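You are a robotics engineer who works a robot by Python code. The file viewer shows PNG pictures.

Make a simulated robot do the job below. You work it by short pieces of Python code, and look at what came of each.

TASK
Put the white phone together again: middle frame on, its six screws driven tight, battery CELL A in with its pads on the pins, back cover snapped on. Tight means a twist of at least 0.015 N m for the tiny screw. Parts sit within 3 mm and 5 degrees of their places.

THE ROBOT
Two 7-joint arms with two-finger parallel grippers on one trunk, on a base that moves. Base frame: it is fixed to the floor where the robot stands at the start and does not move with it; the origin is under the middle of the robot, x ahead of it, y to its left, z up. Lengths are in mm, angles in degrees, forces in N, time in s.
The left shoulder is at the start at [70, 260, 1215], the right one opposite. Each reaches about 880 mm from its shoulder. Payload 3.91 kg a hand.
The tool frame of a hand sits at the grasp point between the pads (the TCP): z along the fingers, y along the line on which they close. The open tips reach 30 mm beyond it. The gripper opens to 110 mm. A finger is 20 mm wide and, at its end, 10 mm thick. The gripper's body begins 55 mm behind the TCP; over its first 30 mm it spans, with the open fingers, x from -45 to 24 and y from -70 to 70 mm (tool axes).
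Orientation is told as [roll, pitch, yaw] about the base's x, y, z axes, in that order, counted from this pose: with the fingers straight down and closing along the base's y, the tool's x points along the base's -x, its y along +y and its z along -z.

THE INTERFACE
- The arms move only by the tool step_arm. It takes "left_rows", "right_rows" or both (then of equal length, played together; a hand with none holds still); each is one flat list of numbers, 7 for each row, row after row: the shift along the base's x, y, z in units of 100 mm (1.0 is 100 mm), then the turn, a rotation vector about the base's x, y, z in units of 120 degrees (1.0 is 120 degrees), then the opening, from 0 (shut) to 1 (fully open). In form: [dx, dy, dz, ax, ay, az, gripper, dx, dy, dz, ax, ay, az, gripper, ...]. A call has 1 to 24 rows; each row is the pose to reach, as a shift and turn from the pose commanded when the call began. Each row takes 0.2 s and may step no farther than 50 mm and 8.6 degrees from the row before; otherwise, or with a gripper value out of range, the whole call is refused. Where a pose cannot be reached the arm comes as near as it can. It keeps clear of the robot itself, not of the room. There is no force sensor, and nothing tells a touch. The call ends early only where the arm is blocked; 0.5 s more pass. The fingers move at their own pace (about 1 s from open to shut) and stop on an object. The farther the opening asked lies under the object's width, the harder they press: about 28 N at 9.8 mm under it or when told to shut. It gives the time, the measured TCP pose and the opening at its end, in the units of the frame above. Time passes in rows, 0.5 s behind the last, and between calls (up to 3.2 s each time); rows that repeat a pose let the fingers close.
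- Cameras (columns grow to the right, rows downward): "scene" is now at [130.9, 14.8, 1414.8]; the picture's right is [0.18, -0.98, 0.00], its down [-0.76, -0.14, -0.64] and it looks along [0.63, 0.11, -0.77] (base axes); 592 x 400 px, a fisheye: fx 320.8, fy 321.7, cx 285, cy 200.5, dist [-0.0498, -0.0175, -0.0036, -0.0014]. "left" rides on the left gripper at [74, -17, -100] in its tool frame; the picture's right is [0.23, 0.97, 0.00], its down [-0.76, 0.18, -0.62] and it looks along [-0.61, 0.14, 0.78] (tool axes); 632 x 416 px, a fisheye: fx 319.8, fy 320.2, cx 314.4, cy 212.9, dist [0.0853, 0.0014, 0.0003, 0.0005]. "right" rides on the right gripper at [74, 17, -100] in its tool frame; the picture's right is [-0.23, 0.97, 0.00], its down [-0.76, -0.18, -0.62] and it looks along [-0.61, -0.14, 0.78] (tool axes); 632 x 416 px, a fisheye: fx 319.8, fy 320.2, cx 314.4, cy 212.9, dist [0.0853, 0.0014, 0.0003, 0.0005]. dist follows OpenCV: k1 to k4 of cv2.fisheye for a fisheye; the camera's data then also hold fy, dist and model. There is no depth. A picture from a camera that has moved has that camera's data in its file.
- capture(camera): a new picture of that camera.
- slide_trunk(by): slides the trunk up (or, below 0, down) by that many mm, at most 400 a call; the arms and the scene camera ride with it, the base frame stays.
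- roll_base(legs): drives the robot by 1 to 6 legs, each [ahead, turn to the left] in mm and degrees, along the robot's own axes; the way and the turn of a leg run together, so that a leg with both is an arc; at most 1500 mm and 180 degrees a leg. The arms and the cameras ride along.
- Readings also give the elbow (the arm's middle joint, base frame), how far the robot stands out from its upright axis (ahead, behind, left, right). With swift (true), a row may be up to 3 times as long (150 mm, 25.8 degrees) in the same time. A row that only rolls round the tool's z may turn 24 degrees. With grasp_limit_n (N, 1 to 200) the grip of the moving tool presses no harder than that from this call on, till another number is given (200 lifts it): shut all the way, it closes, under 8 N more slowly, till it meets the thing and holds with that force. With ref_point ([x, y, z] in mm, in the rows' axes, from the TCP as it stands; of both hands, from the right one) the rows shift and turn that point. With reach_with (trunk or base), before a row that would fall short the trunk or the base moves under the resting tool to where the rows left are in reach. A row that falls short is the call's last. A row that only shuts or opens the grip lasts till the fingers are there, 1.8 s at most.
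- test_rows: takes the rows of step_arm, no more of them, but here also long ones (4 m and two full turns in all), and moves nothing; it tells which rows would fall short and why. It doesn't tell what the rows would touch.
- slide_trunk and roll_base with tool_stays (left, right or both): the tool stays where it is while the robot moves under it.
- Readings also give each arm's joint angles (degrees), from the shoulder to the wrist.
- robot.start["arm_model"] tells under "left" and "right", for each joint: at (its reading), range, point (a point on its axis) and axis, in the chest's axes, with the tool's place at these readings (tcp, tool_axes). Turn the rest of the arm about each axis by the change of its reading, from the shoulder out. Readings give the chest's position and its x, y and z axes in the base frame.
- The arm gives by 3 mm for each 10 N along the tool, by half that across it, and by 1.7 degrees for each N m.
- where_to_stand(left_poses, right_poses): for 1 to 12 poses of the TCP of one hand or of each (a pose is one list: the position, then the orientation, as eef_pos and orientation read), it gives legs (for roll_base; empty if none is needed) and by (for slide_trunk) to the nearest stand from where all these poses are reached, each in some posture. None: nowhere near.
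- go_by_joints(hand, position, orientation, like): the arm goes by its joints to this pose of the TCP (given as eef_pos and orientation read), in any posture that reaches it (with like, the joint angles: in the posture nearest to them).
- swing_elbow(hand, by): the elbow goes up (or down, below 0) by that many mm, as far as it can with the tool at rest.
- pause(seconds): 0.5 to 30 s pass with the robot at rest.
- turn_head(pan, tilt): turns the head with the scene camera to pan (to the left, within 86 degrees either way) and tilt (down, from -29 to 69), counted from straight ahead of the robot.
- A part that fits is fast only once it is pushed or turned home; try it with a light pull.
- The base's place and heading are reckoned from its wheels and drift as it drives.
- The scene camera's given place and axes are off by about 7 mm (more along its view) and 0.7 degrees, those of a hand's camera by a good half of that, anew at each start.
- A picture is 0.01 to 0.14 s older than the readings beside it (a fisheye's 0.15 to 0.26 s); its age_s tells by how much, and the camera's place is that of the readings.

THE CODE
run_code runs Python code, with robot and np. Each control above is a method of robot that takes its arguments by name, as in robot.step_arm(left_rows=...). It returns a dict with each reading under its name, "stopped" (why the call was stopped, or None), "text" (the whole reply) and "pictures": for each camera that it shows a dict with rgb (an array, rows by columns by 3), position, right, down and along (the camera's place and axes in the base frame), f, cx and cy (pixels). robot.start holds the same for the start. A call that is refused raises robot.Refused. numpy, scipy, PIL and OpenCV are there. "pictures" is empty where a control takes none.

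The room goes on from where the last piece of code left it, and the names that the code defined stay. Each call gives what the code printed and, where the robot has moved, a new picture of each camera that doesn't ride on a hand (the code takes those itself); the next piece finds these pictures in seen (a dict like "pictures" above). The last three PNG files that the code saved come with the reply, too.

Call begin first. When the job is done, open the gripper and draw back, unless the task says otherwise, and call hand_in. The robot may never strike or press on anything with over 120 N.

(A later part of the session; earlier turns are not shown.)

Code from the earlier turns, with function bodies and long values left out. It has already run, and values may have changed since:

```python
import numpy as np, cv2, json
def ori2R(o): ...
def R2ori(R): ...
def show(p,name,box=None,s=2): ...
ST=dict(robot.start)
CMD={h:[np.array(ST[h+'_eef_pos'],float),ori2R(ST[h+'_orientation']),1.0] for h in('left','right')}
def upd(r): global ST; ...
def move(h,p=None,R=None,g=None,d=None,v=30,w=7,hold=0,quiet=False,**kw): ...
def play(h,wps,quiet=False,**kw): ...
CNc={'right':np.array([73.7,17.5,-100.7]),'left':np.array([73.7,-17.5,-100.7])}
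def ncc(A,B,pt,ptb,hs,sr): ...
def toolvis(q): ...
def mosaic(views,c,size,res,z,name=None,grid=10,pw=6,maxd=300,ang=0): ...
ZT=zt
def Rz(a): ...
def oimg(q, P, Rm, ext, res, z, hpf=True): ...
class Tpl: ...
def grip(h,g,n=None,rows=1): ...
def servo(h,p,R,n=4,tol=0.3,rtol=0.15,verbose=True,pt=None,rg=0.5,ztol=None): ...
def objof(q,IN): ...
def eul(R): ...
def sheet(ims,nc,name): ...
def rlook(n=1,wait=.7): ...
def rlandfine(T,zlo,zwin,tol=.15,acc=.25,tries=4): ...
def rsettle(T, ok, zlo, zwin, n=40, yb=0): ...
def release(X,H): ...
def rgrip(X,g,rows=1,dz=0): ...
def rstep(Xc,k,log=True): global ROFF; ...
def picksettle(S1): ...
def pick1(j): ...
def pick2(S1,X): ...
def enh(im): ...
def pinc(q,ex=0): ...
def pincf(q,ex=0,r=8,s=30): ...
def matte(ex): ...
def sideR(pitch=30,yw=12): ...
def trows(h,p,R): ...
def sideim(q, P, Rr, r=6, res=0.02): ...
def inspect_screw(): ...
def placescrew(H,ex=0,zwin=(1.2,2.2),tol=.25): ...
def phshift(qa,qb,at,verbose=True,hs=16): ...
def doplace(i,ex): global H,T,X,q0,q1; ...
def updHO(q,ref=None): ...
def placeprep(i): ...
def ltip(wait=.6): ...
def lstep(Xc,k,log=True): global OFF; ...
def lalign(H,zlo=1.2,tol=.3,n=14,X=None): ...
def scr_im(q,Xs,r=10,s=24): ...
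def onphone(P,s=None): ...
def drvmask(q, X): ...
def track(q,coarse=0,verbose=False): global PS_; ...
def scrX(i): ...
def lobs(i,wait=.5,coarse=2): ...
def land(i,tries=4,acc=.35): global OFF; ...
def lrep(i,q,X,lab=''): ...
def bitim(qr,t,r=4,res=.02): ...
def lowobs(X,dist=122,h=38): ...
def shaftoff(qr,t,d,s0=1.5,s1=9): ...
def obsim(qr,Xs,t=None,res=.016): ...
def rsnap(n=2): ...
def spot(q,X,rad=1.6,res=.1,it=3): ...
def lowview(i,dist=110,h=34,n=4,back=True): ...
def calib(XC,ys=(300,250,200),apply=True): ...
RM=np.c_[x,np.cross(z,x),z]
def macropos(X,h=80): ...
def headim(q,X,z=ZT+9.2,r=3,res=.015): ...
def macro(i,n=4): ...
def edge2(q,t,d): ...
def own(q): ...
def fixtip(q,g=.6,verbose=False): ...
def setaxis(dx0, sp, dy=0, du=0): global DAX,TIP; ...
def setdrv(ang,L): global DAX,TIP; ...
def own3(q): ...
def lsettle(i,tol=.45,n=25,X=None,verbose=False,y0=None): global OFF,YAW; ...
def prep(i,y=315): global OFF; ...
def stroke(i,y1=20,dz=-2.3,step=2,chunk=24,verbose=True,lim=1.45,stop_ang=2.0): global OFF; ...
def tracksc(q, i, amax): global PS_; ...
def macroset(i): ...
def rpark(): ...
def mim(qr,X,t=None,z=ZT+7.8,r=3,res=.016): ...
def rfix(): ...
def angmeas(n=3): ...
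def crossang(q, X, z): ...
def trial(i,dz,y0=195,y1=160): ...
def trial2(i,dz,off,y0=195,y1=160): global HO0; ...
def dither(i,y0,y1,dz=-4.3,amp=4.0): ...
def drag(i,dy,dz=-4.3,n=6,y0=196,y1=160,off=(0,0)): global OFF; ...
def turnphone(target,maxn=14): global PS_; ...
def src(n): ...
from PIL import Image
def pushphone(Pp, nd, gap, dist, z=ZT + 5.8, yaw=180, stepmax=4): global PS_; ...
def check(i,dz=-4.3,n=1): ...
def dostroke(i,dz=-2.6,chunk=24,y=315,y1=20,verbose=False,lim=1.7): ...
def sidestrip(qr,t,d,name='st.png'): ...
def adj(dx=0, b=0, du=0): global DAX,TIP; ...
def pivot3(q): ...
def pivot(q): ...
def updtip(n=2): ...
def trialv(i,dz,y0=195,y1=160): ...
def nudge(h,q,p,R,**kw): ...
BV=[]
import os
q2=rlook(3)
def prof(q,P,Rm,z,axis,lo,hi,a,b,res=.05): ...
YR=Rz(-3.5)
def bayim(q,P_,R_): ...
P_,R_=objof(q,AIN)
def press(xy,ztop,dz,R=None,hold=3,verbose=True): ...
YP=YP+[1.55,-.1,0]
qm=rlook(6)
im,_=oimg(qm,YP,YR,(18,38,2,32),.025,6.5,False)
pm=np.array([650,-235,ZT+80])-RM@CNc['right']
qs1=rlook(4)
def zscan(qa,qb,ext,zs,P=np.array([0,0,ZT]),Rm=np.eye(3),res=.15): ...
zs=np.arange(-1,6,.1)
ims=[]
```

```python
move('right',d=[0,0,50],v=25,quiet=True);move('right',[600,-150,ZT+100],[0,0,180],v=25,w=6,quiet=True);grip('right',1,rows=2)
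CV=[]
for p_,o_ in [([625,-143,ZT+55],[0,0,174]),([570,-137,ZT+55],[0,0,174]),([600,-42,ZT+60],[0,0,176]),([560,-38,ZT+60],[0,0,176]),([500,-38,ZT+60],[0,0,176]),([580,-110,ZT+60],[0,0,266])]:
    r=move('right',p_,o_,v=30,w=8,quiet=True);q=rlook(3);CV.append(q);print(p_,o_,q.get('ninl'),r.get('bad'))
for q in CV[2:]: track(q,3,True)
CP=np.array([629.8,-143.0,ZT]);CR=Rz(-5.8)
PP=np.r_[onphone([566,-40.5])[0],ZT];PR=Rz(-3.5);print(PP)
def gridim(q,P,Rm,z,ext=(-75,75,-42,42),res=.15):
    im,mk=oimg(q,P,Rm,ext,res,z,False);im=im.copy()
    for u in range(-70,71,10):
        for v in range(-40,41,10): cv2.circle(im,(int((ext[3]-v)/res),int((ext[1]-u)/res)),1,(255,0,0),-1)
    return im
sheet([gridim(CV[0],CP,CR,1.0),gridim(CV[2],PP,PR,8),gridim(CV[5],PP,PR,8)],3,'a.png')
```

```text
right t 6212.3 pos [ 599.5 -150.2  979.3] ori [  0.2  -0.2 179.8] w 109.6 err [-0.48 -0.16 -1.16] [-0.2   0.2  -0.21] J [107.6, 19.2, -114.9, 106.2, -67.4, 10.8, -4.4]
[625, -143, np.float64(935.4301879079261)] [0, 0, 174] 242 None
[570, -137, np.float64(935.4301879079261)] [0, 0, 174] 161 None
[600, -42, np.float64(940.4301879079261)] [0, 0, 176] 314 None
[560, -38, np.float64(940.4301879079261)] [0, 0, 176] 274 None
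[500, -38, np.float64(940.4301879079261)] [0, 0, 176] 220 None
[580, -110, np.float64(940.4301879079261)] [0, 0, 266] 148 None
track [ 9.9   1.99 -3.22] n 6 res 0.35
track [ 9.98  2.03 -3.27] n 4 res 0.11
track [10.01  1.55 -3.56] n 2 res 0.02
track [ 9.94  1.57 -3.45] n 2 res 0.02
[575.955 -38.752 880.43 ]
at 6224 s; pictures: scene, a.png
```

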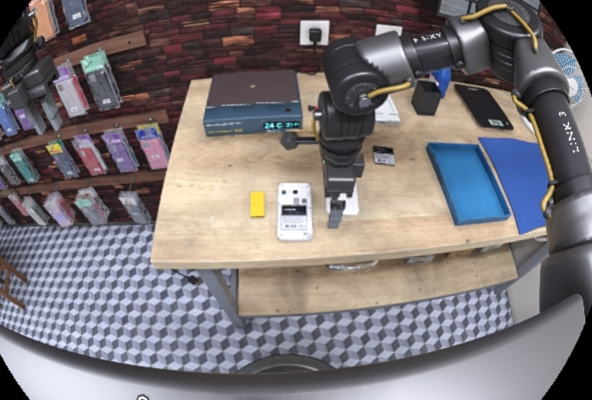

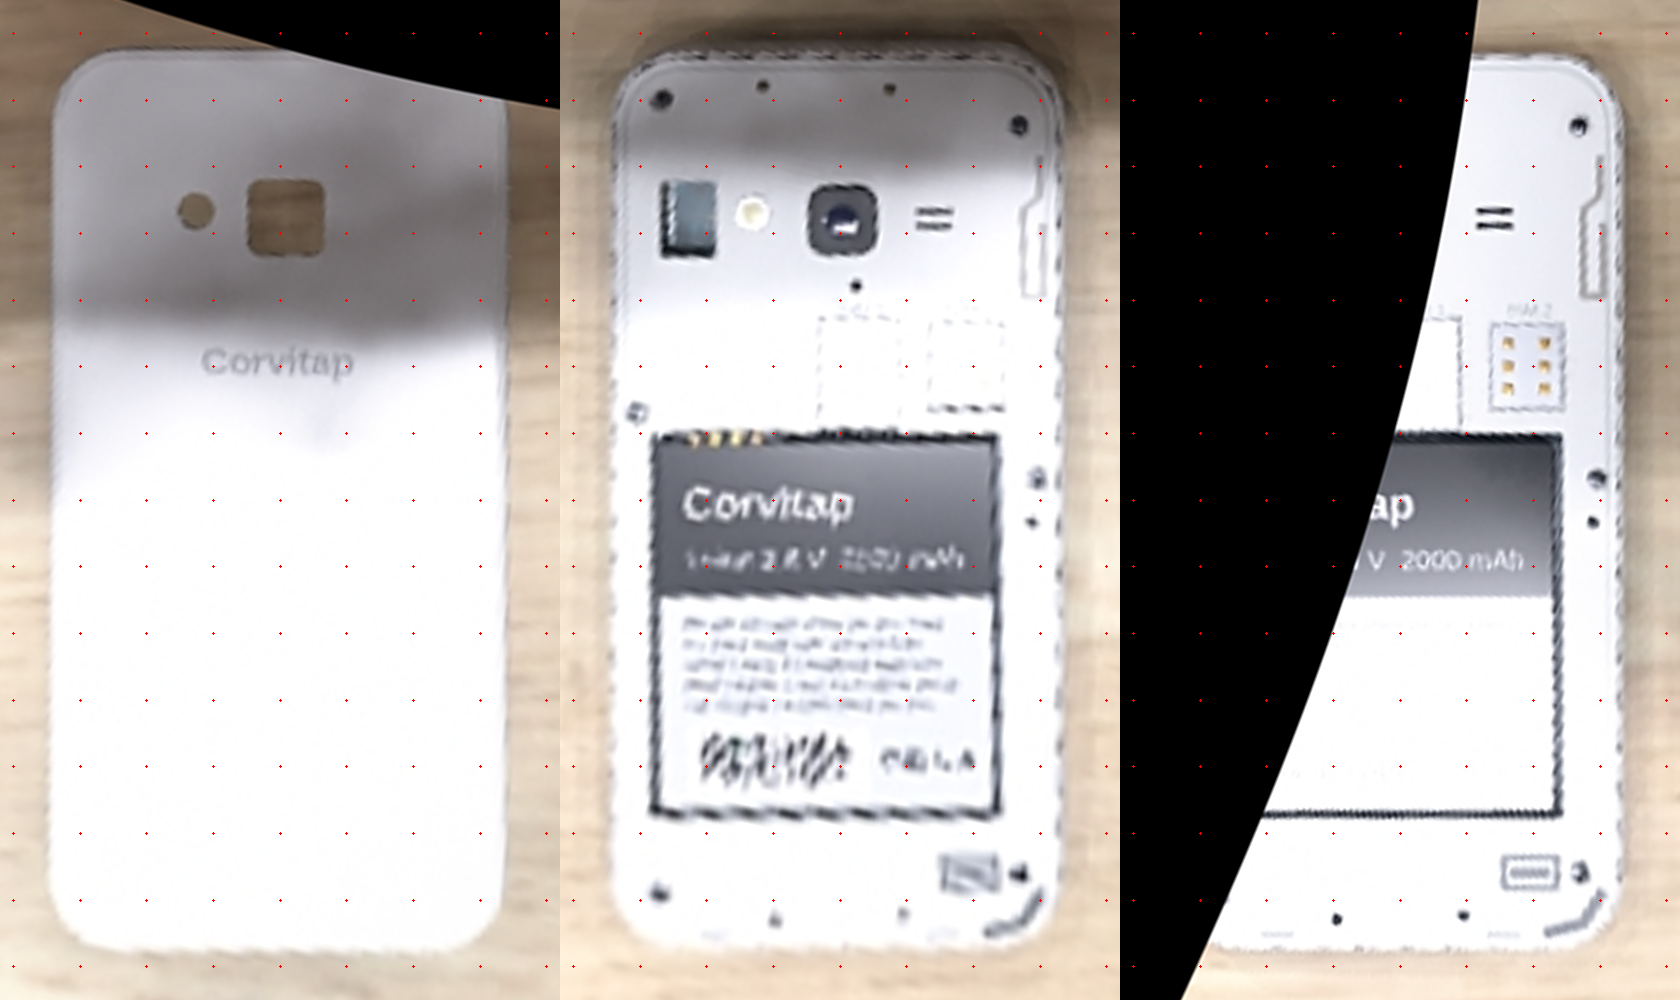

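```python
CP=CP+CR@[0,.08,0];CR=Rz(-6.13)
def edgeprof(q,P,Rm,z,side,a,b,hw=34.15):
    lo,hi=(hw-2.5,hw+2.5) if side>0 else (-hw-2.5,-hw+2.5)
    im,mk=oimg(q,P,Rm,(a,b,lo,hi),.05,z,False);im=im.astype(float)
    if (mk>0).mean()<.9: return np.nan
    g=((im[...,2]-im[...,0])/(im.mean(2)+10)).mean(0);d=np.abs(np.gradient(cv2.GaussianBlur(g[:,None],(0,0),4).ravel()));return round(hi-d.argmax()*.05,2)
for q in (CV[0],CV[1],BV[6],BV[7]):
    print([[float(edgeprof(q,CP,CR,.6,s,a,a+14)) for a in (-56,-30,20,42)] for s in (1,-1)])
cpts=[(43.3,12.7),(47.5,4.5),(47.5,-6),(37,4.5),(37,-6),(20.5,8),(20.5,0),(20.5,-8),(64.5,31),(64.5,-31),(-64.5,31),(-64.5,-31),(42.3,-.8)]
TC=Tpl([CV[0],BV[8],BV[10]],CP,CR,(-76,76,-44,44),1.3,cpts)
for q in (CV[0],BV[7],BV[8],BV[1]): TC.find(q,CP,CR)
RC=ori2R([0,0,180-6.13])
move('right',[CP[0],CP[1],ZT+60],RC,g=80/110,v=25,w=8,hold=2,quiet=True)
move('right',[CP[0]+.3,CP[1]-1,ZT+39],v=10,quiet=True)
q=servo('right',[CP[0],CP[1],ZT+34],RC,n=5,tol=.5,rtol=.27,ztol=1.)
TC.find(q,CP,CR);show(q,'a.png');print(R2ori(toolvis(q)[1]))
```

```text
[[34.6, 34.6, 34.65, 34.75], [-34.35, -34.3, -34.1, -34.2]]
[[34.55, 34.6, nan, nan], [-34.35, -34.4, nan, nan]]
[[34.65, 34.6, 34.7, nan], [-34.5, -34.3, -34.3, nan]]
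[[34.6, 34.6, 34.7, 34.75], [-34.55, -34.25, -34.15, -34.0]]
obj n 9 med 0.14 P [ 629.78 -142.95  880.43] ang [ 0.    0.   -6.03]
obj n 5 med 0.23 P [ 629.81 -143.18  880.43] ang [ 0.    0.   -5.74]
obj n 9 med 0.10 P [ 629.8  -143.01  880.43] ang [ 0.    0.   -6.04]
obj n 8 med 0.11 P [ 629.96 -143.04  880.43] ang [ 0.    0.   -5.92]
 servo 0 [-0.38  0.17 -3.67] [-0.25 -0.14 -0.22]
 servo 1 [ 0.53 -0.96  0.54] [ 0.24 -0.23 -0.2 ]
 servo 2 [-0.95  0.8  -0.29] [ 0.24 -0.21 -0.21]
 servo 3 [ 1.13 -0.48 -0.04] [-0.23  0.32  0.29]
 servo 4 [-0.55  0.35  0.05] [-0.21  0.31  0.27]
 servo 5 [-0.05 -0.85  0.25] [ 0.26 -0.23 -0.22]
obj n 8 med 0.17 P [ 629.77 -142.91  880.43] ang [ 0.    0.   -6.03]
[  0.285  -0.206 174.092]
at 6236 s; pictures: scene, a.png
```

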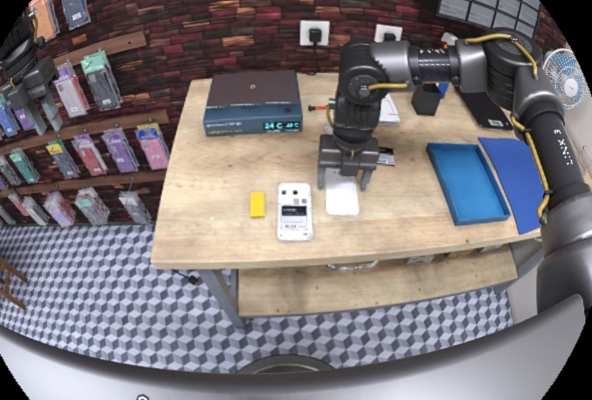

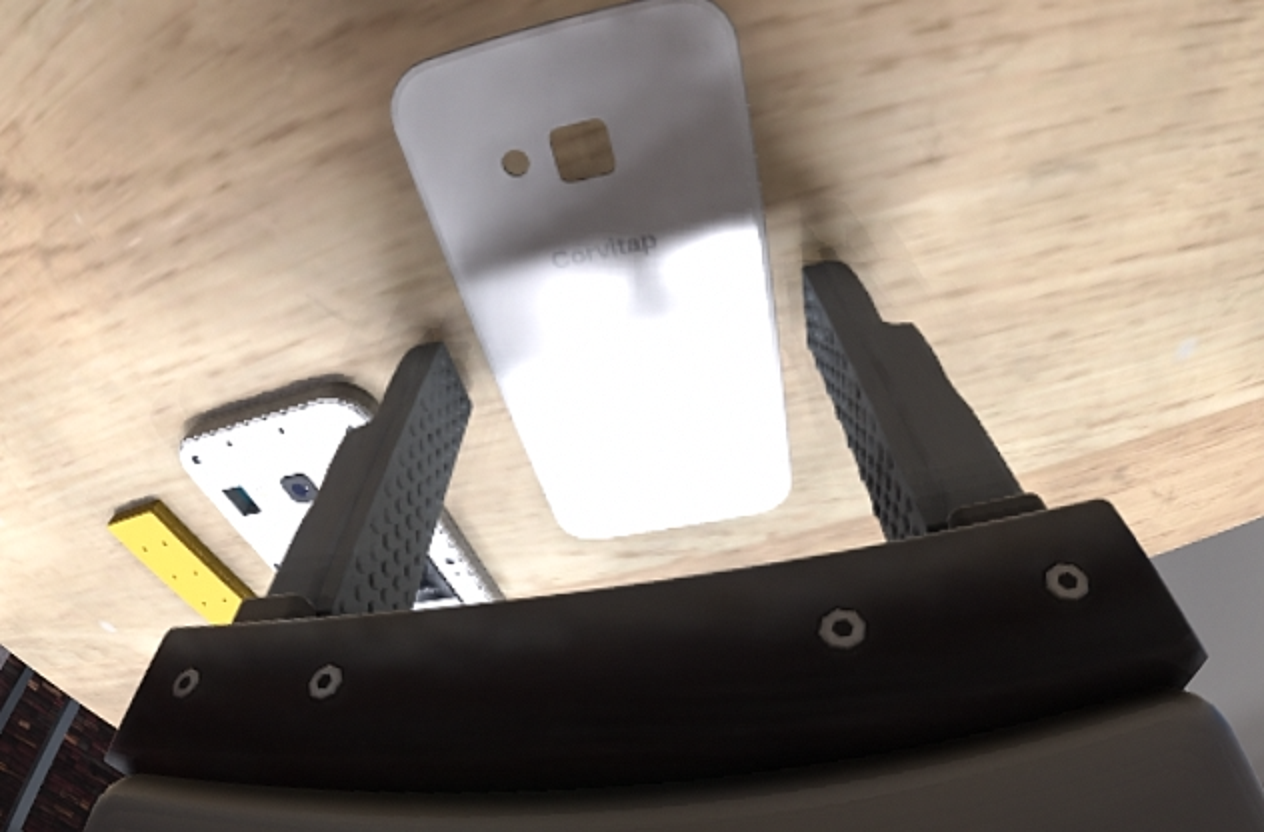

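```python
CP=CP+CR@[0,.18,0];CR=Rz(-5.98);TC=Tpl([CV[0],BV[8],BV[10]],CP,CR,(-76,76,-44,44),1.3,cpts)
p,R=toolvis(q);move('right',d=[0,(CP[1]-p[1])*.6,ZT+30-p[2]-1.1],g=74/110,v=2,quiet=True,hold=1)
q=rlook();p,R=toolvis(q);print(p-CP-[0,0,30],R2ori(R),ST['right_width'])
grip('right',0,14,rows=2);q=rlook(3);o1=toolvis(q);print('closed',ST['right_width'],o1[0]-CP-[0,0,30],R2ori(o1[1]))
f1=TC.find(q,CP,CR);print([[float(edgeprof(q,f1[0],f1[1],.6,s,a,a+14)) for a in (-56,-35,20,42)] for s in (1,-1)])
CIN=(o1[1].T@(f1[0]-o1[0]),o1[1].T@f1[1]);print(CIN[0])
move('right',d=[0,0,6],v=2,quiet=True);q2=rlook(3);P_,R_=objof(q2,CIN);print(P_-CP,eul(R_),ST['right_width']);TC.find(q2,P_,R_,full=True)
sheet([cv2.resize(x['rgb'][:300,170:440],None,fx=3,fy=3,interpolation=cv2.INTER_CUBIC) for x in(q,q2)],2,'a.png')
```

```text
[ 0.151 -0.422 -0.352] [ -0.01   -0.143 174.09 ] 74.2
right t 6238.9 pos [ 628.9 -145.2  912.7] ori [  0.    0.  173.9] w 47.9 err [-1.12 -0.64  1.52] [ 0.11 -0.1   0.06] J [98.3, 16.7, -115.7, 95.0, -66.1, 6.0, -6.1]
closed 28.2 [-0.132 -0.554  0.938] [ -0.021   0.118 174.115]
template lost 1
Traceback (most recent call last):
  File "code276", line 6, in <module>
    f1=TC.find(q,CP,CR);print([[float(edgeprof(q,f1[0],f1[1],.6,s,a,a+14)) for a in (-56,-35,20,42)] for s in (1,-1)])
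                                                 ~~^^^
TypeError: 'NoneType' object is not subscriptable
at 6240 s; pictures: scene
```

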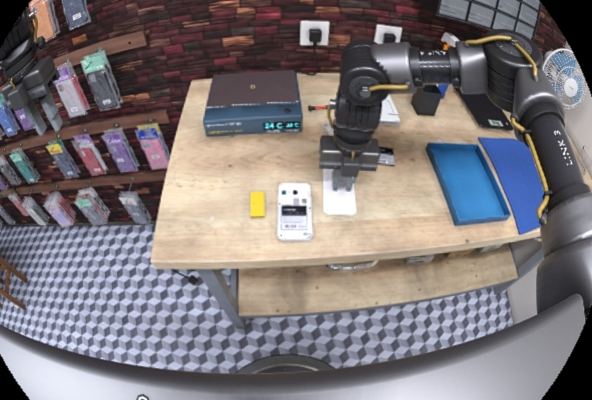

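```python
qa=q
move('right',d=[0,0,8],v=8,quiet=True);grip('right',90/110,200,rows=2);q=rlook(3)
sheet([cv2.resize(x['rgb'],None,fx=1.5,fy=1.5,interpolation=cv2.INTER_CUBIC) for x in(qa,q)],2,'a.png')
mosaic([q],(630,-135),(170,120),0.19,ZT+1.3,'b.png',10);
```

```text
right t 6242.8 pos [ 629.4 -144.   916.8] ori [  0.1  -0.1 174. ] w 90.4 err [-0.68  0.58 -2.38] [0.02 0.01 0.16] J [98.8, 16.7, -115.3, 95.4, -66.6, 6.4, -5.9]
at 6244 s; pictures: scene, a.png, b.png
```

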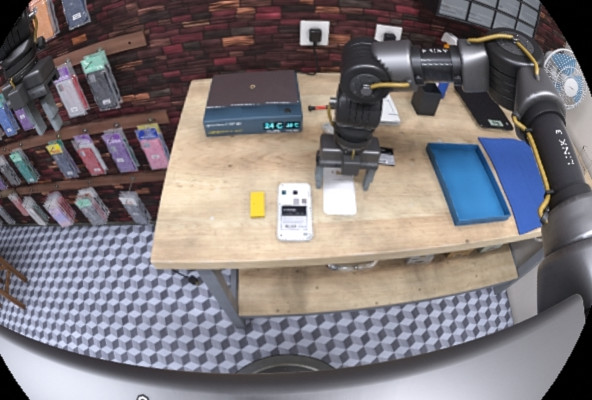

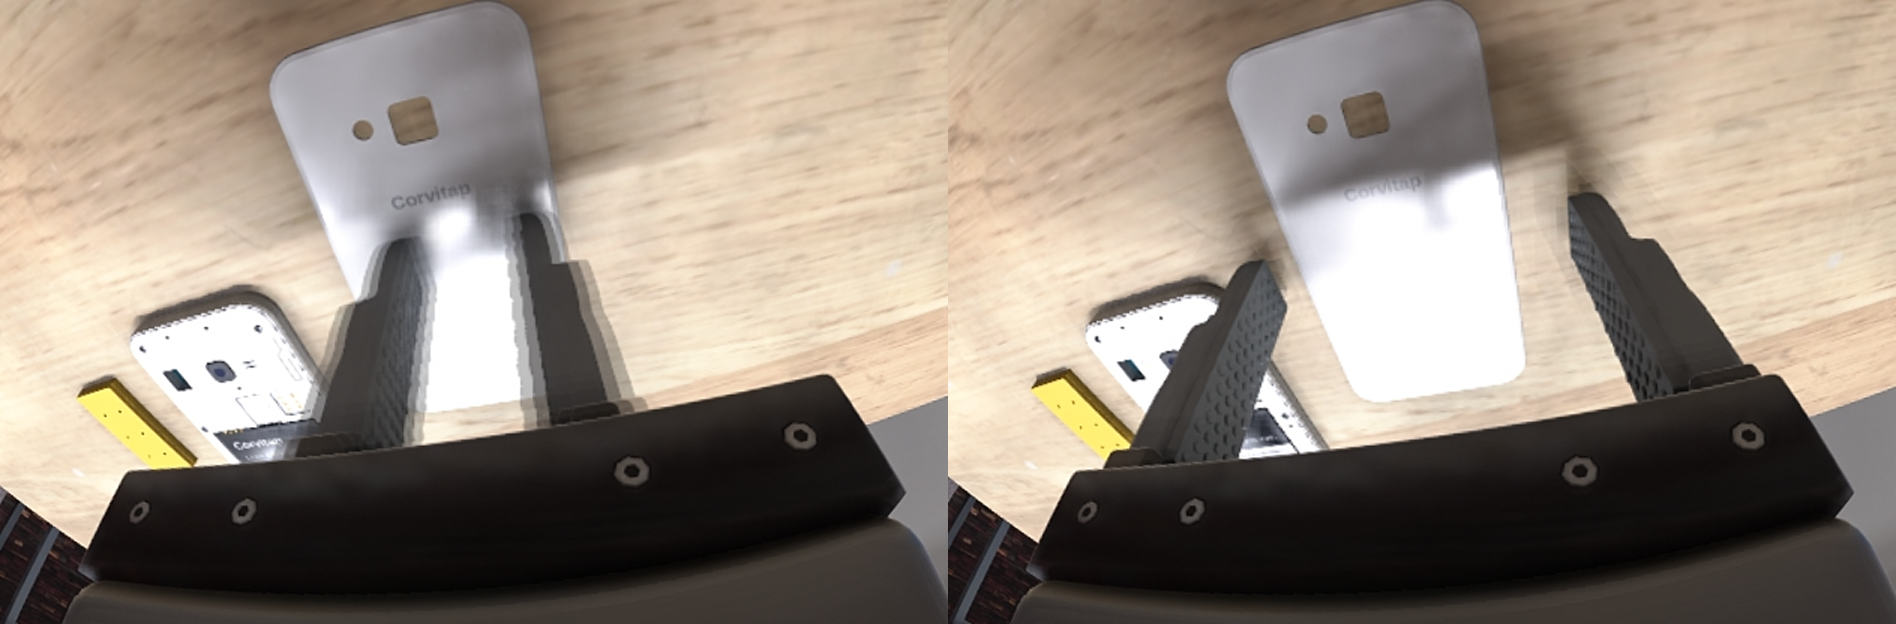

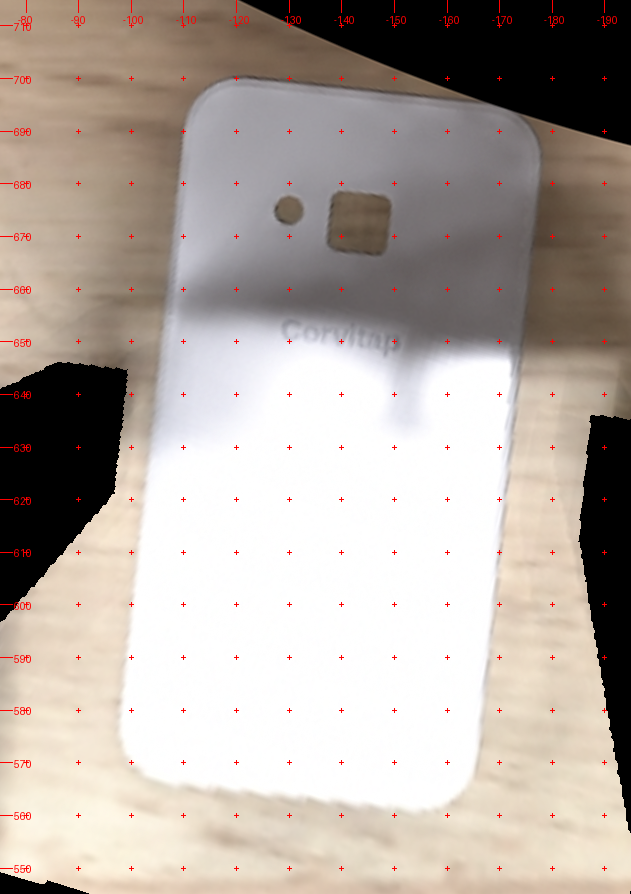

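```python
f=TC.find(q,CP+[.8,5,0],CR);CP,CR=f;ca=eul(CR)[2];RC=ori2R([0,0,180+ca])
grip('right',78/110,200,rows=2)
q=servo('right',[CP[0],CP[1],ZT+33],RC,n=4,tol=.55,rtol=.3,ztol=1.)
p,R=toolvis(q);voff=CMD['right'][0]-p
move('right',d=[0,(CP[1]-p[1])*.6,ZT+29.7-p[2]-.8],g=72/110,v=2,quiet=True,hold=1)
q=rlook();p,R=toolvis(q);print(CR.T@(p-CP-[0,0,30]),R2ori(R),ST['right_width'])
move('right',d=[0,0,.8],quiet=True)
q=rlook();p,R=toolvis(q);print(CR.T@(p-CP-[0,0,30]),R2ori(R),ST['right_width']);TC.find(q,CP,CR)
```

```text
obj n 7 med 0.23 P [ 630.45 -137.76  880.43] ang [ 0.    0.   -5.91]
right t 6244.5 pos [ 629.4 -145.3  917.9] ori [  0.1  -0.1 174. ] w 78.5 err [-0.62 -0.76 -1.28] [0.02 0.01 0.16] J [98.8, 16.8, -115.3, 95.4, -66.6, 6.4, -6.0]
 servo 0 [ 0.63  5.96 -2.96] [-0.05 -0.03 -0.06]
 servo 1 [ 0.18  0.1  -0.4 ] [-0.04 -0.04 -0.07]
[ 0.265  1.424 -0.38 ] [ -0.015  -0.015 174.142] 72.4
[-0.576  1.459 -0.375] [ -0.012  -0.038 174.157] 72.3
obj n 9 med 0.39 P [ 630.5  -137.63  880.43] ang [ 0.   0.  -6.1]
at 6249 s; pictures: scene
```

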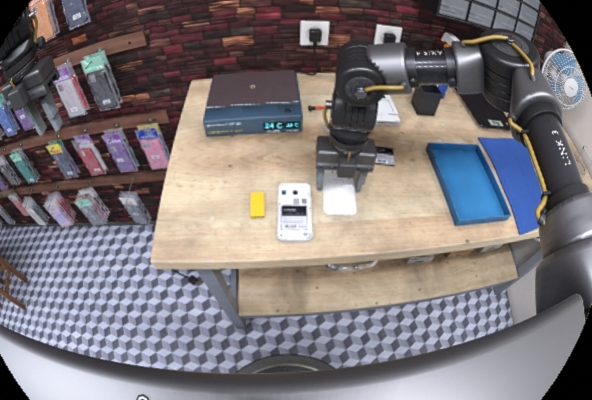

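```python
a=CMD['right'];play('right',[(a[0],a[1],66.5/110)],quiet=True,grasp_limit_n=3)
upd(robot.pause(seconds=1.0));q=rlook(3);p,R=toolvis(q);print(CR.T@(p-CP-[0,0,30]),R2ori(R),ST['right_width'])
f1=TC.find(q,CP+CR@[0,1.4,0],CR);show(q,'a.png',(170,0,440,300),4)
```

```text
[-0.449  1.56   0.954] [  0.002  -0.048 174.152] 65.8
obj n 8 med 0.34 P [ 630.55 -136.25  880.43] ang [ 0.    0.   -5.86]
at 6251 s; pictures: scene, a.png
```

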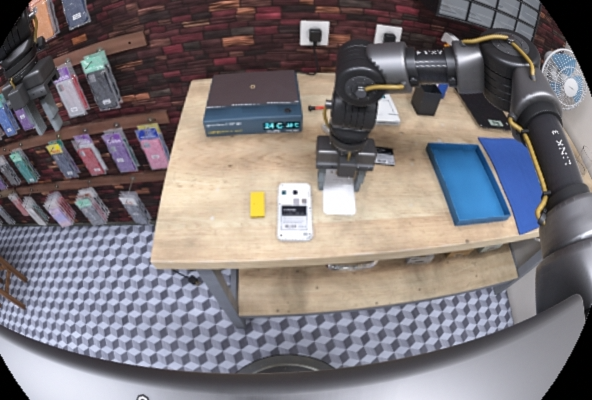

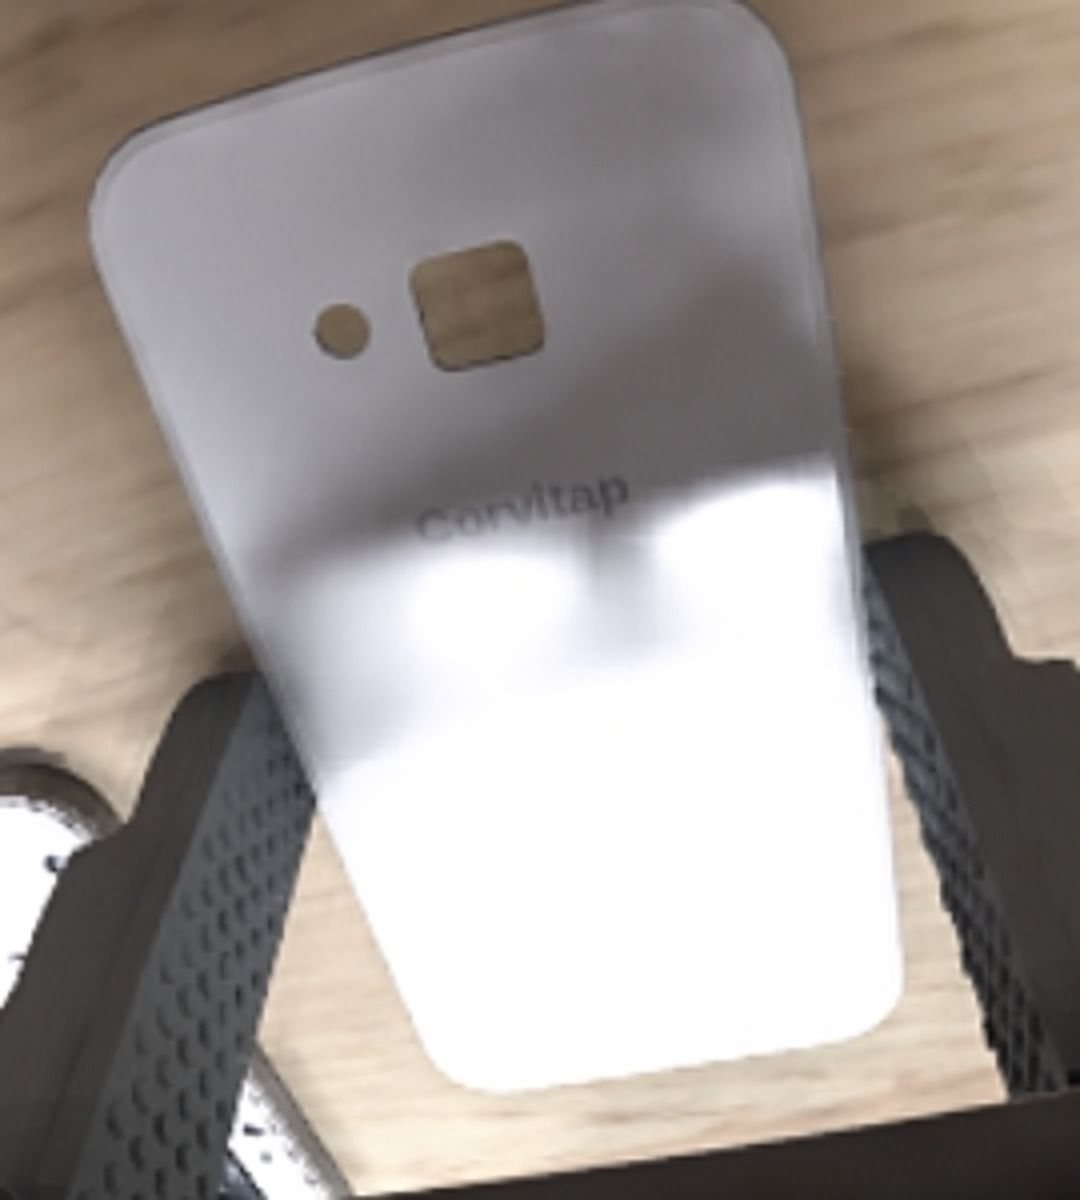

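```python
CP,CR=f1
move('right',d=[0,0,6],v=6,quiet=True);grip('right',34/110,200,rows=2)
T=CP+CR@[10,0,30+.95]
q=servo('right',T+[0,0,4],ori2R([0,0,180+eul(CR)[2]]),n=2,tol=.8,rtol=.3,ztol=1.)
p,R=toolvis(q);move('right',d=[0,0,T[2]-p[2]-1.2],v=2,quiet=True)
q=rlook();o1=toolvis(q);print(o1[0]-T);f=TC.find(q,CP,CR);SIN=(o1[1].T@(f[0]-o1[0]),o1[1].T@f[1])
move('right',d=[-20,0,0],v=5,quiet=True)
q=rlook(2);P_,R_=objof(q,SIN);P_[2]=ZT;R_=Rz(eul(R_)[2]);print(P_,toolvis(q)[0][2]-ZT-30);f=TC.find(q,P_,R_);show(q,'a.png')
mosaic([BV[3],BV[10]],(490,-135),(50,140),0.12,ZT,'b.png',5);
```

```text
right t 6252.8 pos [ 629.7 -138.3  916.8] ori [  0.1  -0.1 174. ] w 34.0 err [-0.95  0.21 -1.73] [0.02 0.01 0.16] J [98.6, 15.9, -115.0, 94.7, -66.9, 6.5, -5.7]
 servo 0 [10.22 -0.16 -0.83] [ 0.03 -0.08 -0.01]
 servo 1 [-0.35  0.14 -0.78] [ 0.02 -0.09 -0.03]
[0.188 0.139 0.008]
obj n 6 med 0.20 P [ 630.   -136.08  880.43] ang [ 0.    0.   -5.97]
[ 610.07  -136.763  880.43 ] 0.97061362467241
template lost 1
at 6258 s; pictures: scene, a.png, b.png
```

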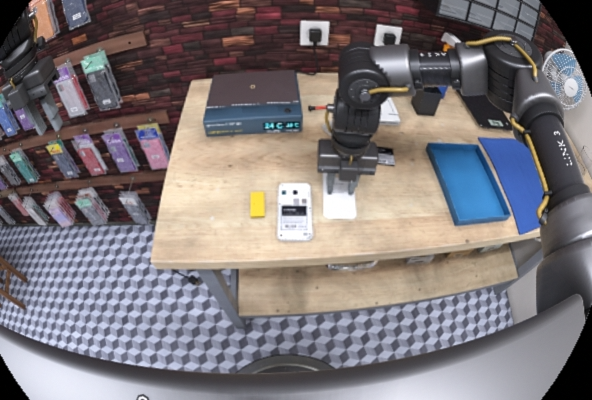

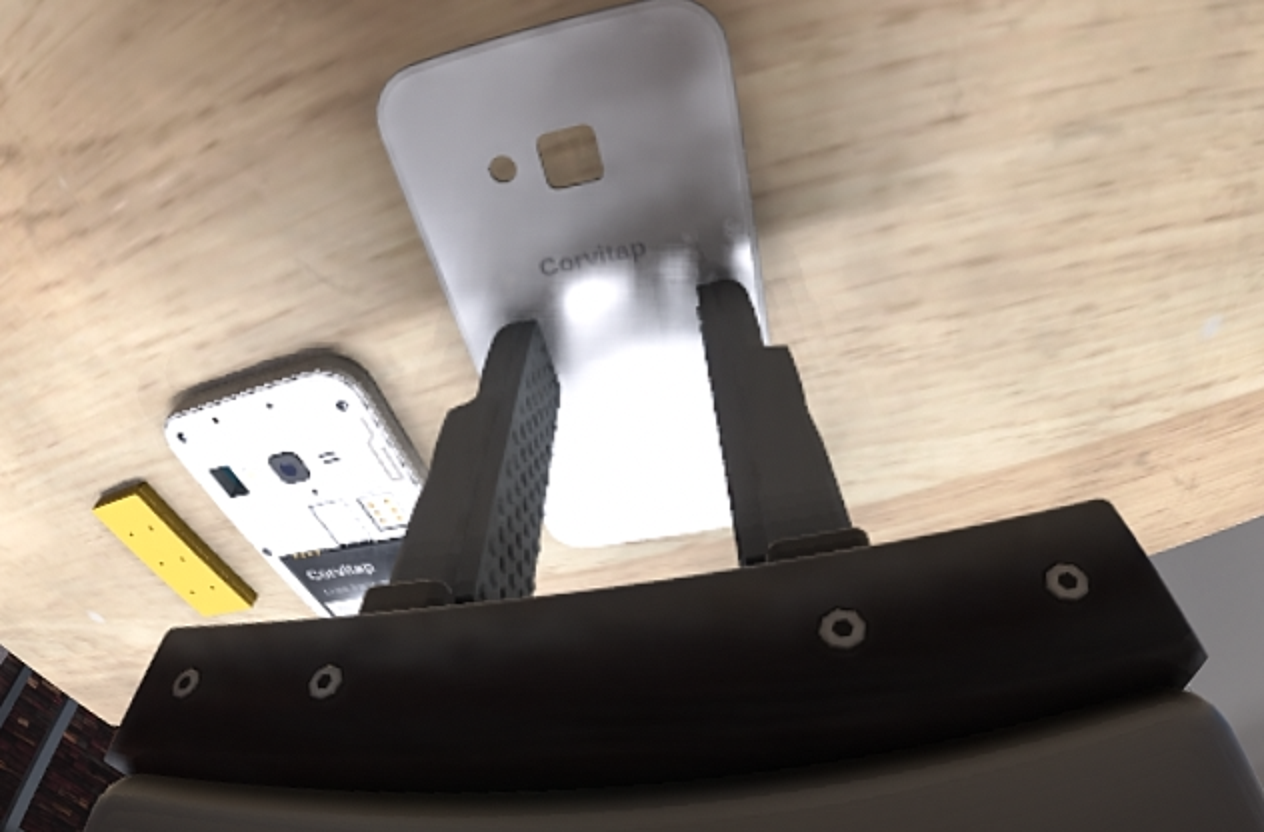

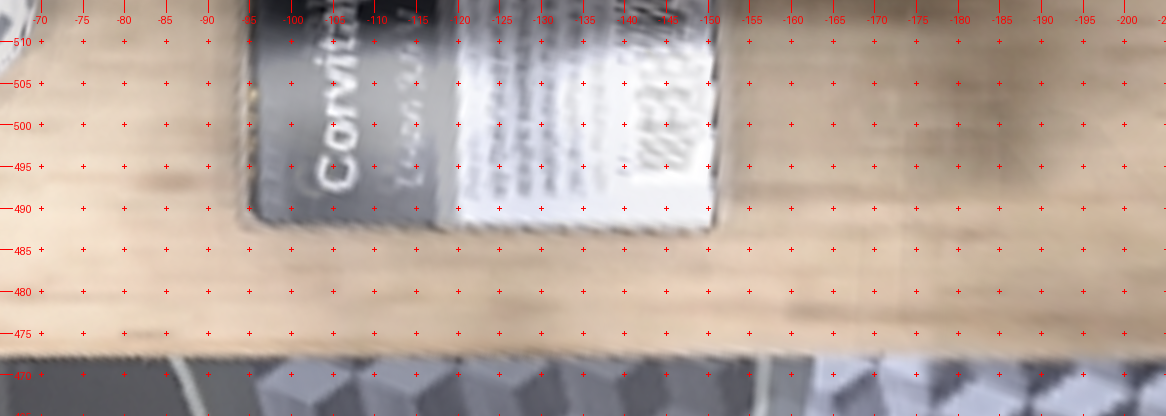

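```python
def findcover(q,P,R,dxs=(0,),dys=(0,),verbose=True):
    import io,contextlib
    best=None
    for dx in dxs:
        for dy in dys:
            hp,mk=oimg(q,P+[dx,dy,0],R,TC.ext,TC.res,TC.z);a=np.round(TC.px((42.8,3)));m=ncc(TC.im,hp,a,a,50,24)
            if m and (best is None or m[1]>best[0]): best=(m[1],P+[dx,dy,0]+R@[-(m[0][1]-a[1])*TC.res,-(m[0][0]-a[0])*TC.res,0])
    if best is None: print('no match');return None
    if verbose: print('coarse %.2f'%best[0],best[1].round(1))
    return TC.find(q,best[1],R,verbose=verbose,thr=.5)
f=findcover(q,P_,R_,dxs=(0,5,10,15,20));print(toolvis(q)[0])
```

```text
coarse 0.94 [ 621.  -135.9  880.4]
obj n 9 med 0.35 P [ 621.05 -135.92  880.43] ang [ 0.    0.   -5.98]
[ 620.762 -137.817  911.401]
at 6258 s; pictures: none, as the robot has not moved
```

```python
CP,CR=f
move('right',d=[0,0,8],v=6,quiet=True);grip('right',24/110,200,rows=2)
T=CP+CR@[67.8+10+4,0,30-.37]
move('right',d=(T+[0,0,9]-toolvis(q)[0]-[0,0,7]),v=20,quiet=True)
q=servo('right',T+[0,0,4],ori2R([0,0,174]),n=2,tol=.9,rtol=.3,ztol=1.)
p,R=toolvis(q);move('right',d=[0,0,T[2]-p[2]-.9],v=2,quiet=True)
def pushcov(d,yaw):
    global CP,CR
    move('right',d=d,R=Rz(yaw)@CMD['right'][1],v=4,w=1,quiet=True);q=rlook(2);p,R=toolvis(q);a=R2ori(R)[2]%360-180
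    Rg=Rz(a);Pg=np.r_[p[:2],ZT]-Rg@[77.8,0,0];f=findcover(q,Pg,Rg,verbose=False)
    print('tcp',(p-[0,0,ZT+30]).round(2),'yaw %.1f'%a,'cover',None if f is None else (f[0][:2].round(1),eul(f[1])[2],(Rg.T@(f[0]-Pg))[:2].round(1)),q.get('ninl'))
    if f is not None: CP,CR=f
    return q,f
q,f=pushcov(CR@[-16,0,0],0)
if f is not None: q,f=pushcov([-30,0,0],2)
show(q,'a.png')
```

```text
right t 6259.6 pos [ 621.6 -139.4  918.6] ori [  0.2  -0.1 173.9] w 23.8 err [ 0.68 -0.67 -1.12] [-0.08  0.03  0.06] J [99.0, 16.4, -115.3, 97.3, -66.5, 5.8, -3.8]
 servo 0 [-0.78 -0.89 -3.75] [ 0.01 -0.16 -0.18]
 servo 1 [ 0.14  0.1  -0.52] [ 0.02 -0.13 -0.17]
tcp [ 686.27 -142.74   -0.41] yaw -5.8 cover (array([ 608.8, -134.7]), np.float64(-5.84), array([-0.1,  0.2])) 195
tcp [ 656.71 -142.88   -0.4 ] yaw -3.8 cover (array([ 579.4, -133.1]), np.float64(-3.64), array([0. , 4.7])) 213
at 6268 s; pictures: scene, a.png
```

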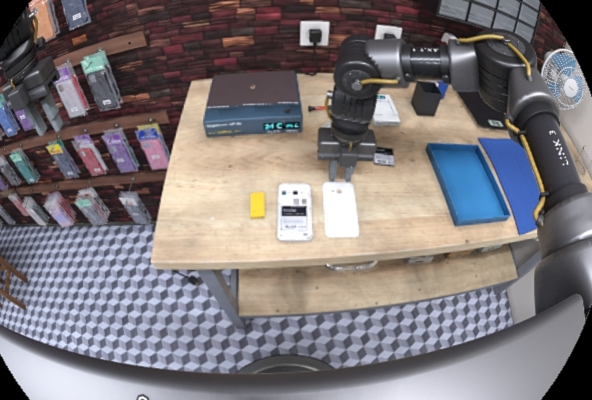

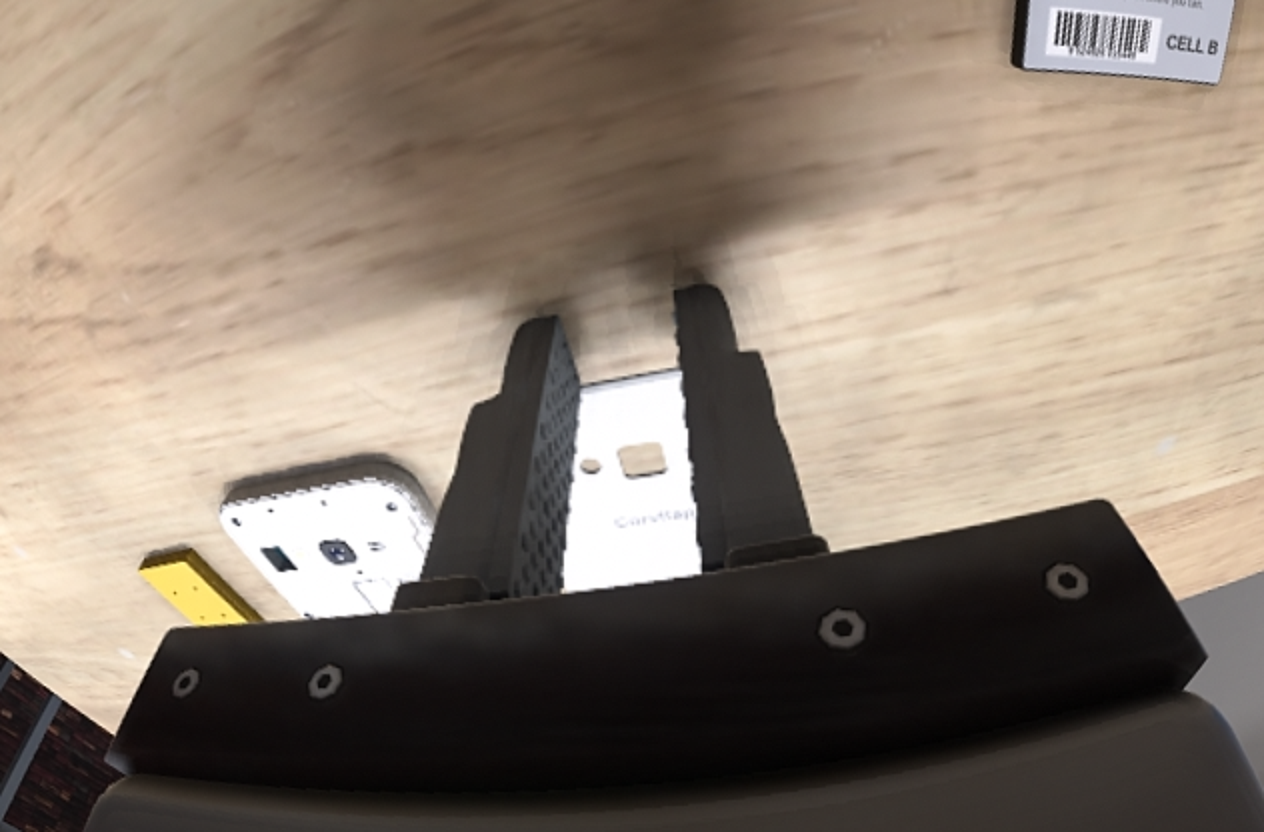

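```python
q,f=pushcov([-28,6,0],1.8)
if f is not None:
    p,R=toolvis(q);q,f=pushcov([-28,np.clip(CP[1]-p[1],-6,6),0],1.8)
if f is not None:
    p,R=toolvis(q);q,f=pushcov([-20,np.clip(CP[1]-p[1],-4,4),0],0)
show(q,'a.png')
```

```text
tcp [ 628.03 -136.62   -0.38] yaw -2.5 cover (array([ 550.2, -131. ]), np.float64(-2.52), array([-0.2,  2.1])) 215
tcp [ 599.96 -131.55   -0.38] yaw -0.6 cover (array([ 522.1, -130.5]), np.float64(-0.23), array([-0.1,  0.2])) 144
tcp [ 579.84 -131.07   -0.34] yaw -0.6 cover (array([ 501.9, -130.1]), np.float64(-0.6), array([-0.1,  0.1])) 115
at 6276 s; pictures: scene, a.png
```

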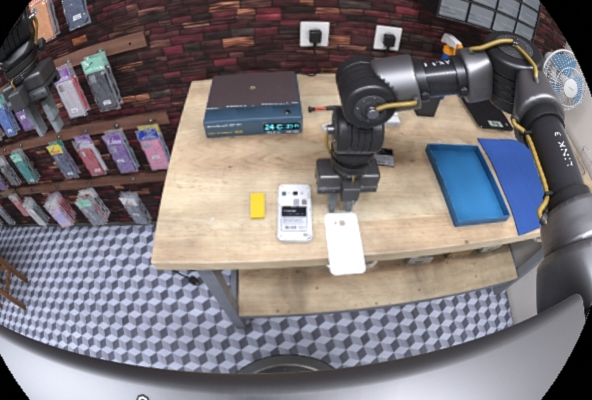

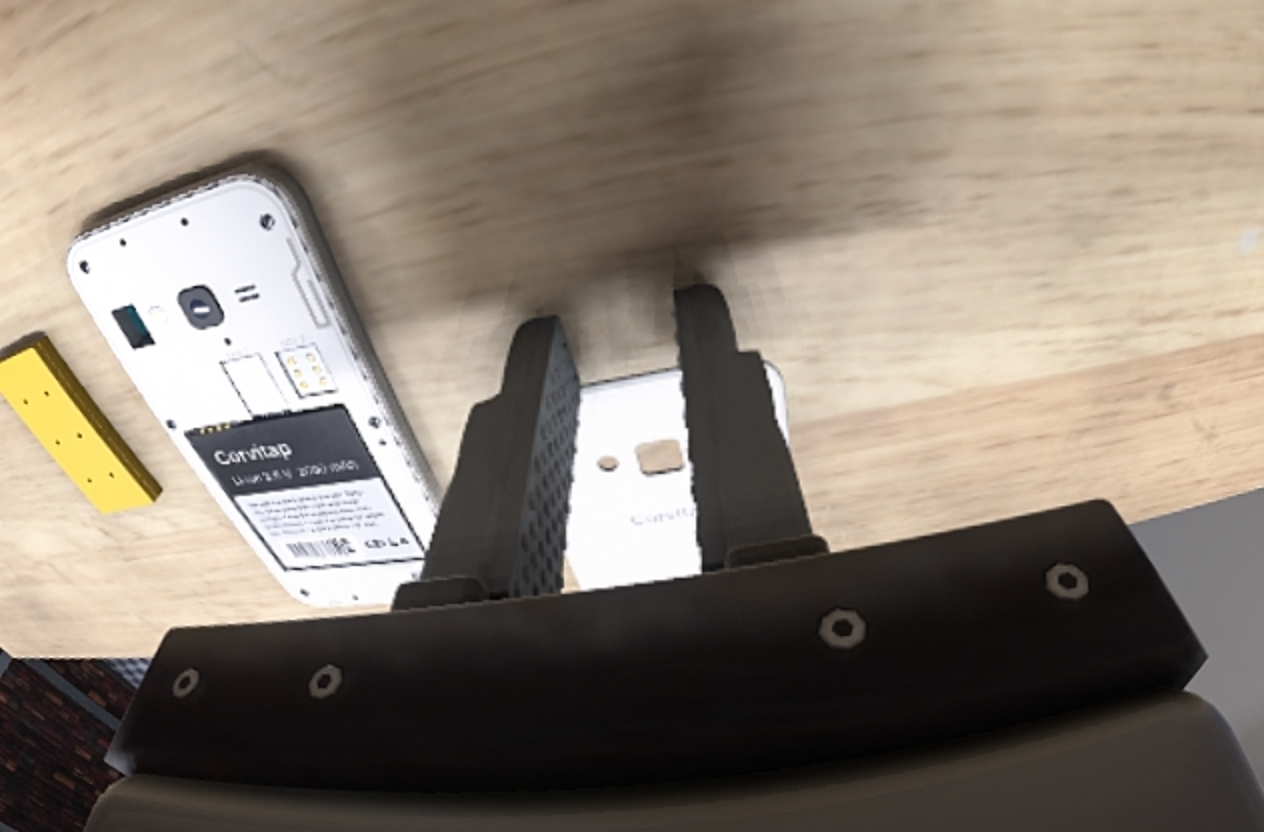

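```python
q,f=pushcov([-10,0,0],0)
move('right',d=[4,0,0],v=2,quiet=True);move('right',d=[0,0,25],v=8,quiet=True);grip('right',86/110,200,rows=2)
ca=eul(CR)[2];RC=ori2R([0,0,180+ca]);G=CP+CR@[459-CP[0],0,30]
move('right',G+[0,-1.3,27],RC,v=20,quiet=True);q=rlook(2);print(q.get('ninl'));f=findcover(q,CP,CR)
nudge('right',q,G+[0,0,6],RC,v=6,quiet=True);q=rlook(3);print(q.get('ninl'),toolvis(q)[0]-G,R2ori(toolvis(q)[1]));f=findcover(q,CP,CR);show(q,'a.png')
mosaic([q],(490,-130),(150,130),0.17,ZT+.5,'b.png',10);
```

```text
tcp [ 570.64 -130.75   -0.34] yaw -0.7 cover (array([ 492.6, -129.9]), np.float64(-0.67), array([-0.2, -0. ])) 100
right t 6280.5 pos [ 574.2 -131.9  936.9] ori [  0.1  -0.1 179.3] w 86.5 err [0.34 0.06 0.7 ] [ 0.02  0.02 -0.14] J [101.6, 17.4, -113.8, 109.3, -67.3, 4.0, 1.1]
49
no match
35 [-0.099 -0.297  5.458] [ -0.015  -0.094 179.395]
no match
at 6285 s; pictures: scene, a.png, b.png
```

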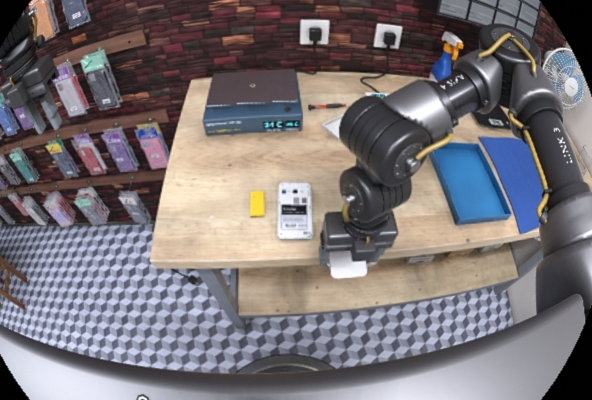

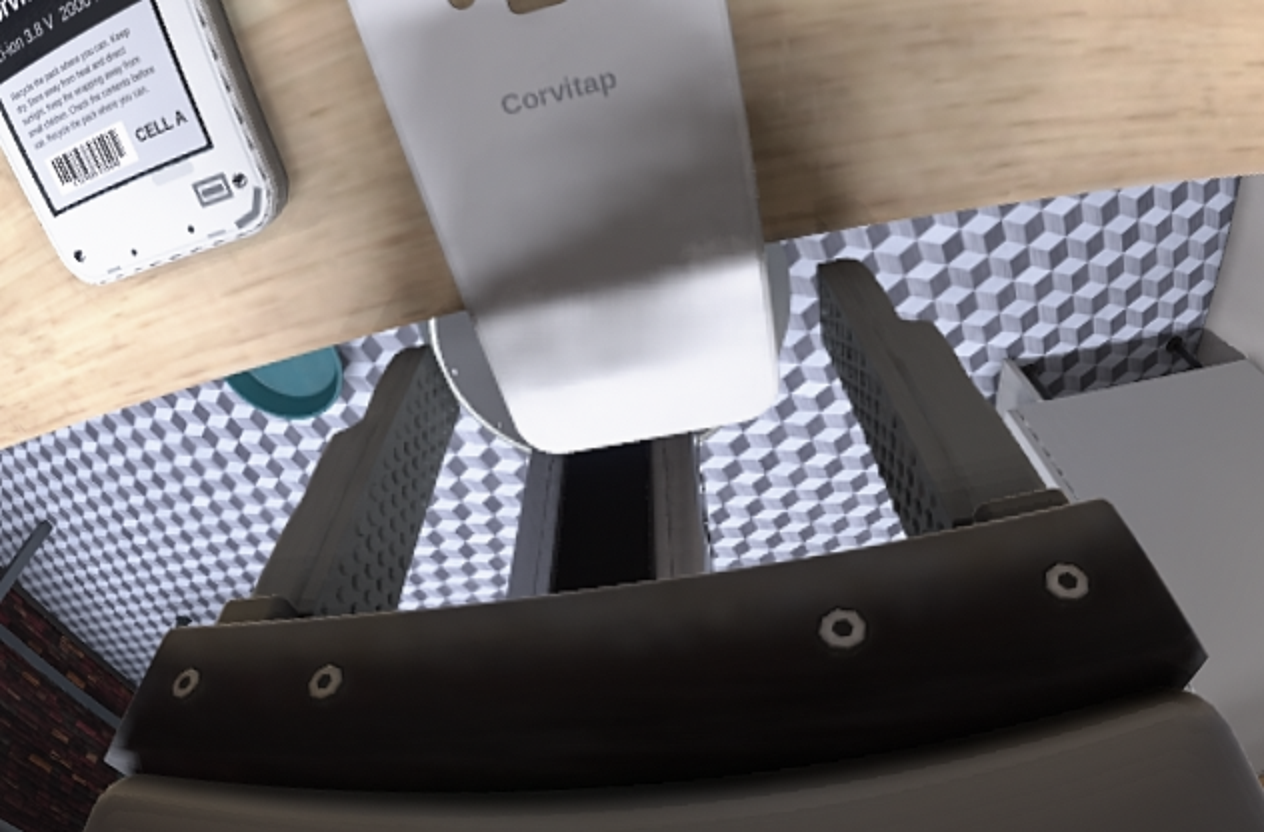

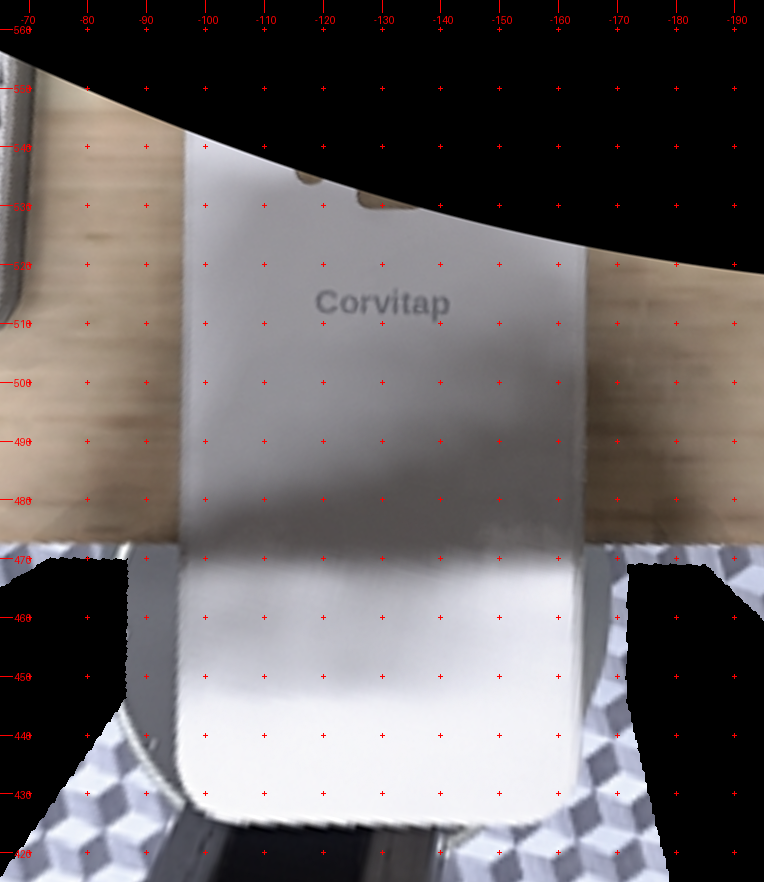

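```python
TC2=Tpl([q],CP,CR,(-76,76,-44,44),1.3,[(20.5,8),(20.5,4),(20.5,0),(20.5,-4),(20.5,-8)])
p,R=toolvis(q);move('right',d=[-.3,(G[1]-p[1])*.6,ZT+30-2.4-p[2]],g=76/110,v=3,quiet=True)
q=rlook();p,R=toolvis(q);print(CR.T@(p-G),R2ori(R),ST['right_width'],q.get('ninl'))
a=CMD['right'];play('right',[(a[0],a[1],64.5/110)],quiet=True,grasp_limit_n=7)
upd(robot.pause(seconds=1.0));q=rlook(3);p,R=toolvis(q);print(CR.T@(p-G),R2ori(R),ST['right_width'])
print([[float(edgeprof(q,CP,CR,.6,s,a,a+12)) for a in (-16,0,14)] for s in (1,-1)]);TC2.find(q,CP,CR);TC.find(q,CP,CR);show(q,'a.png')
```

```text
[ 0.284  0.231 -1.708] [  0.003  -0.053 179.402] 76.4 31
[ 0.157 -0.176 -1.926] [  0.01   -0.078 179.413] 68.1
[[34.05, 34.0, 33.95], [-35.05, -34.95, -34.95]]
obj n 5 med 0.02 P [ 493.2  -130.14  880.43] ang [ 0.    0.   -0.69]
obj n 3 med 0.05 P [ 493.37 -130.3   880.43] ang [ 0.    0.   -0.74]
at 6289 s; pictures: scene, a.png
```

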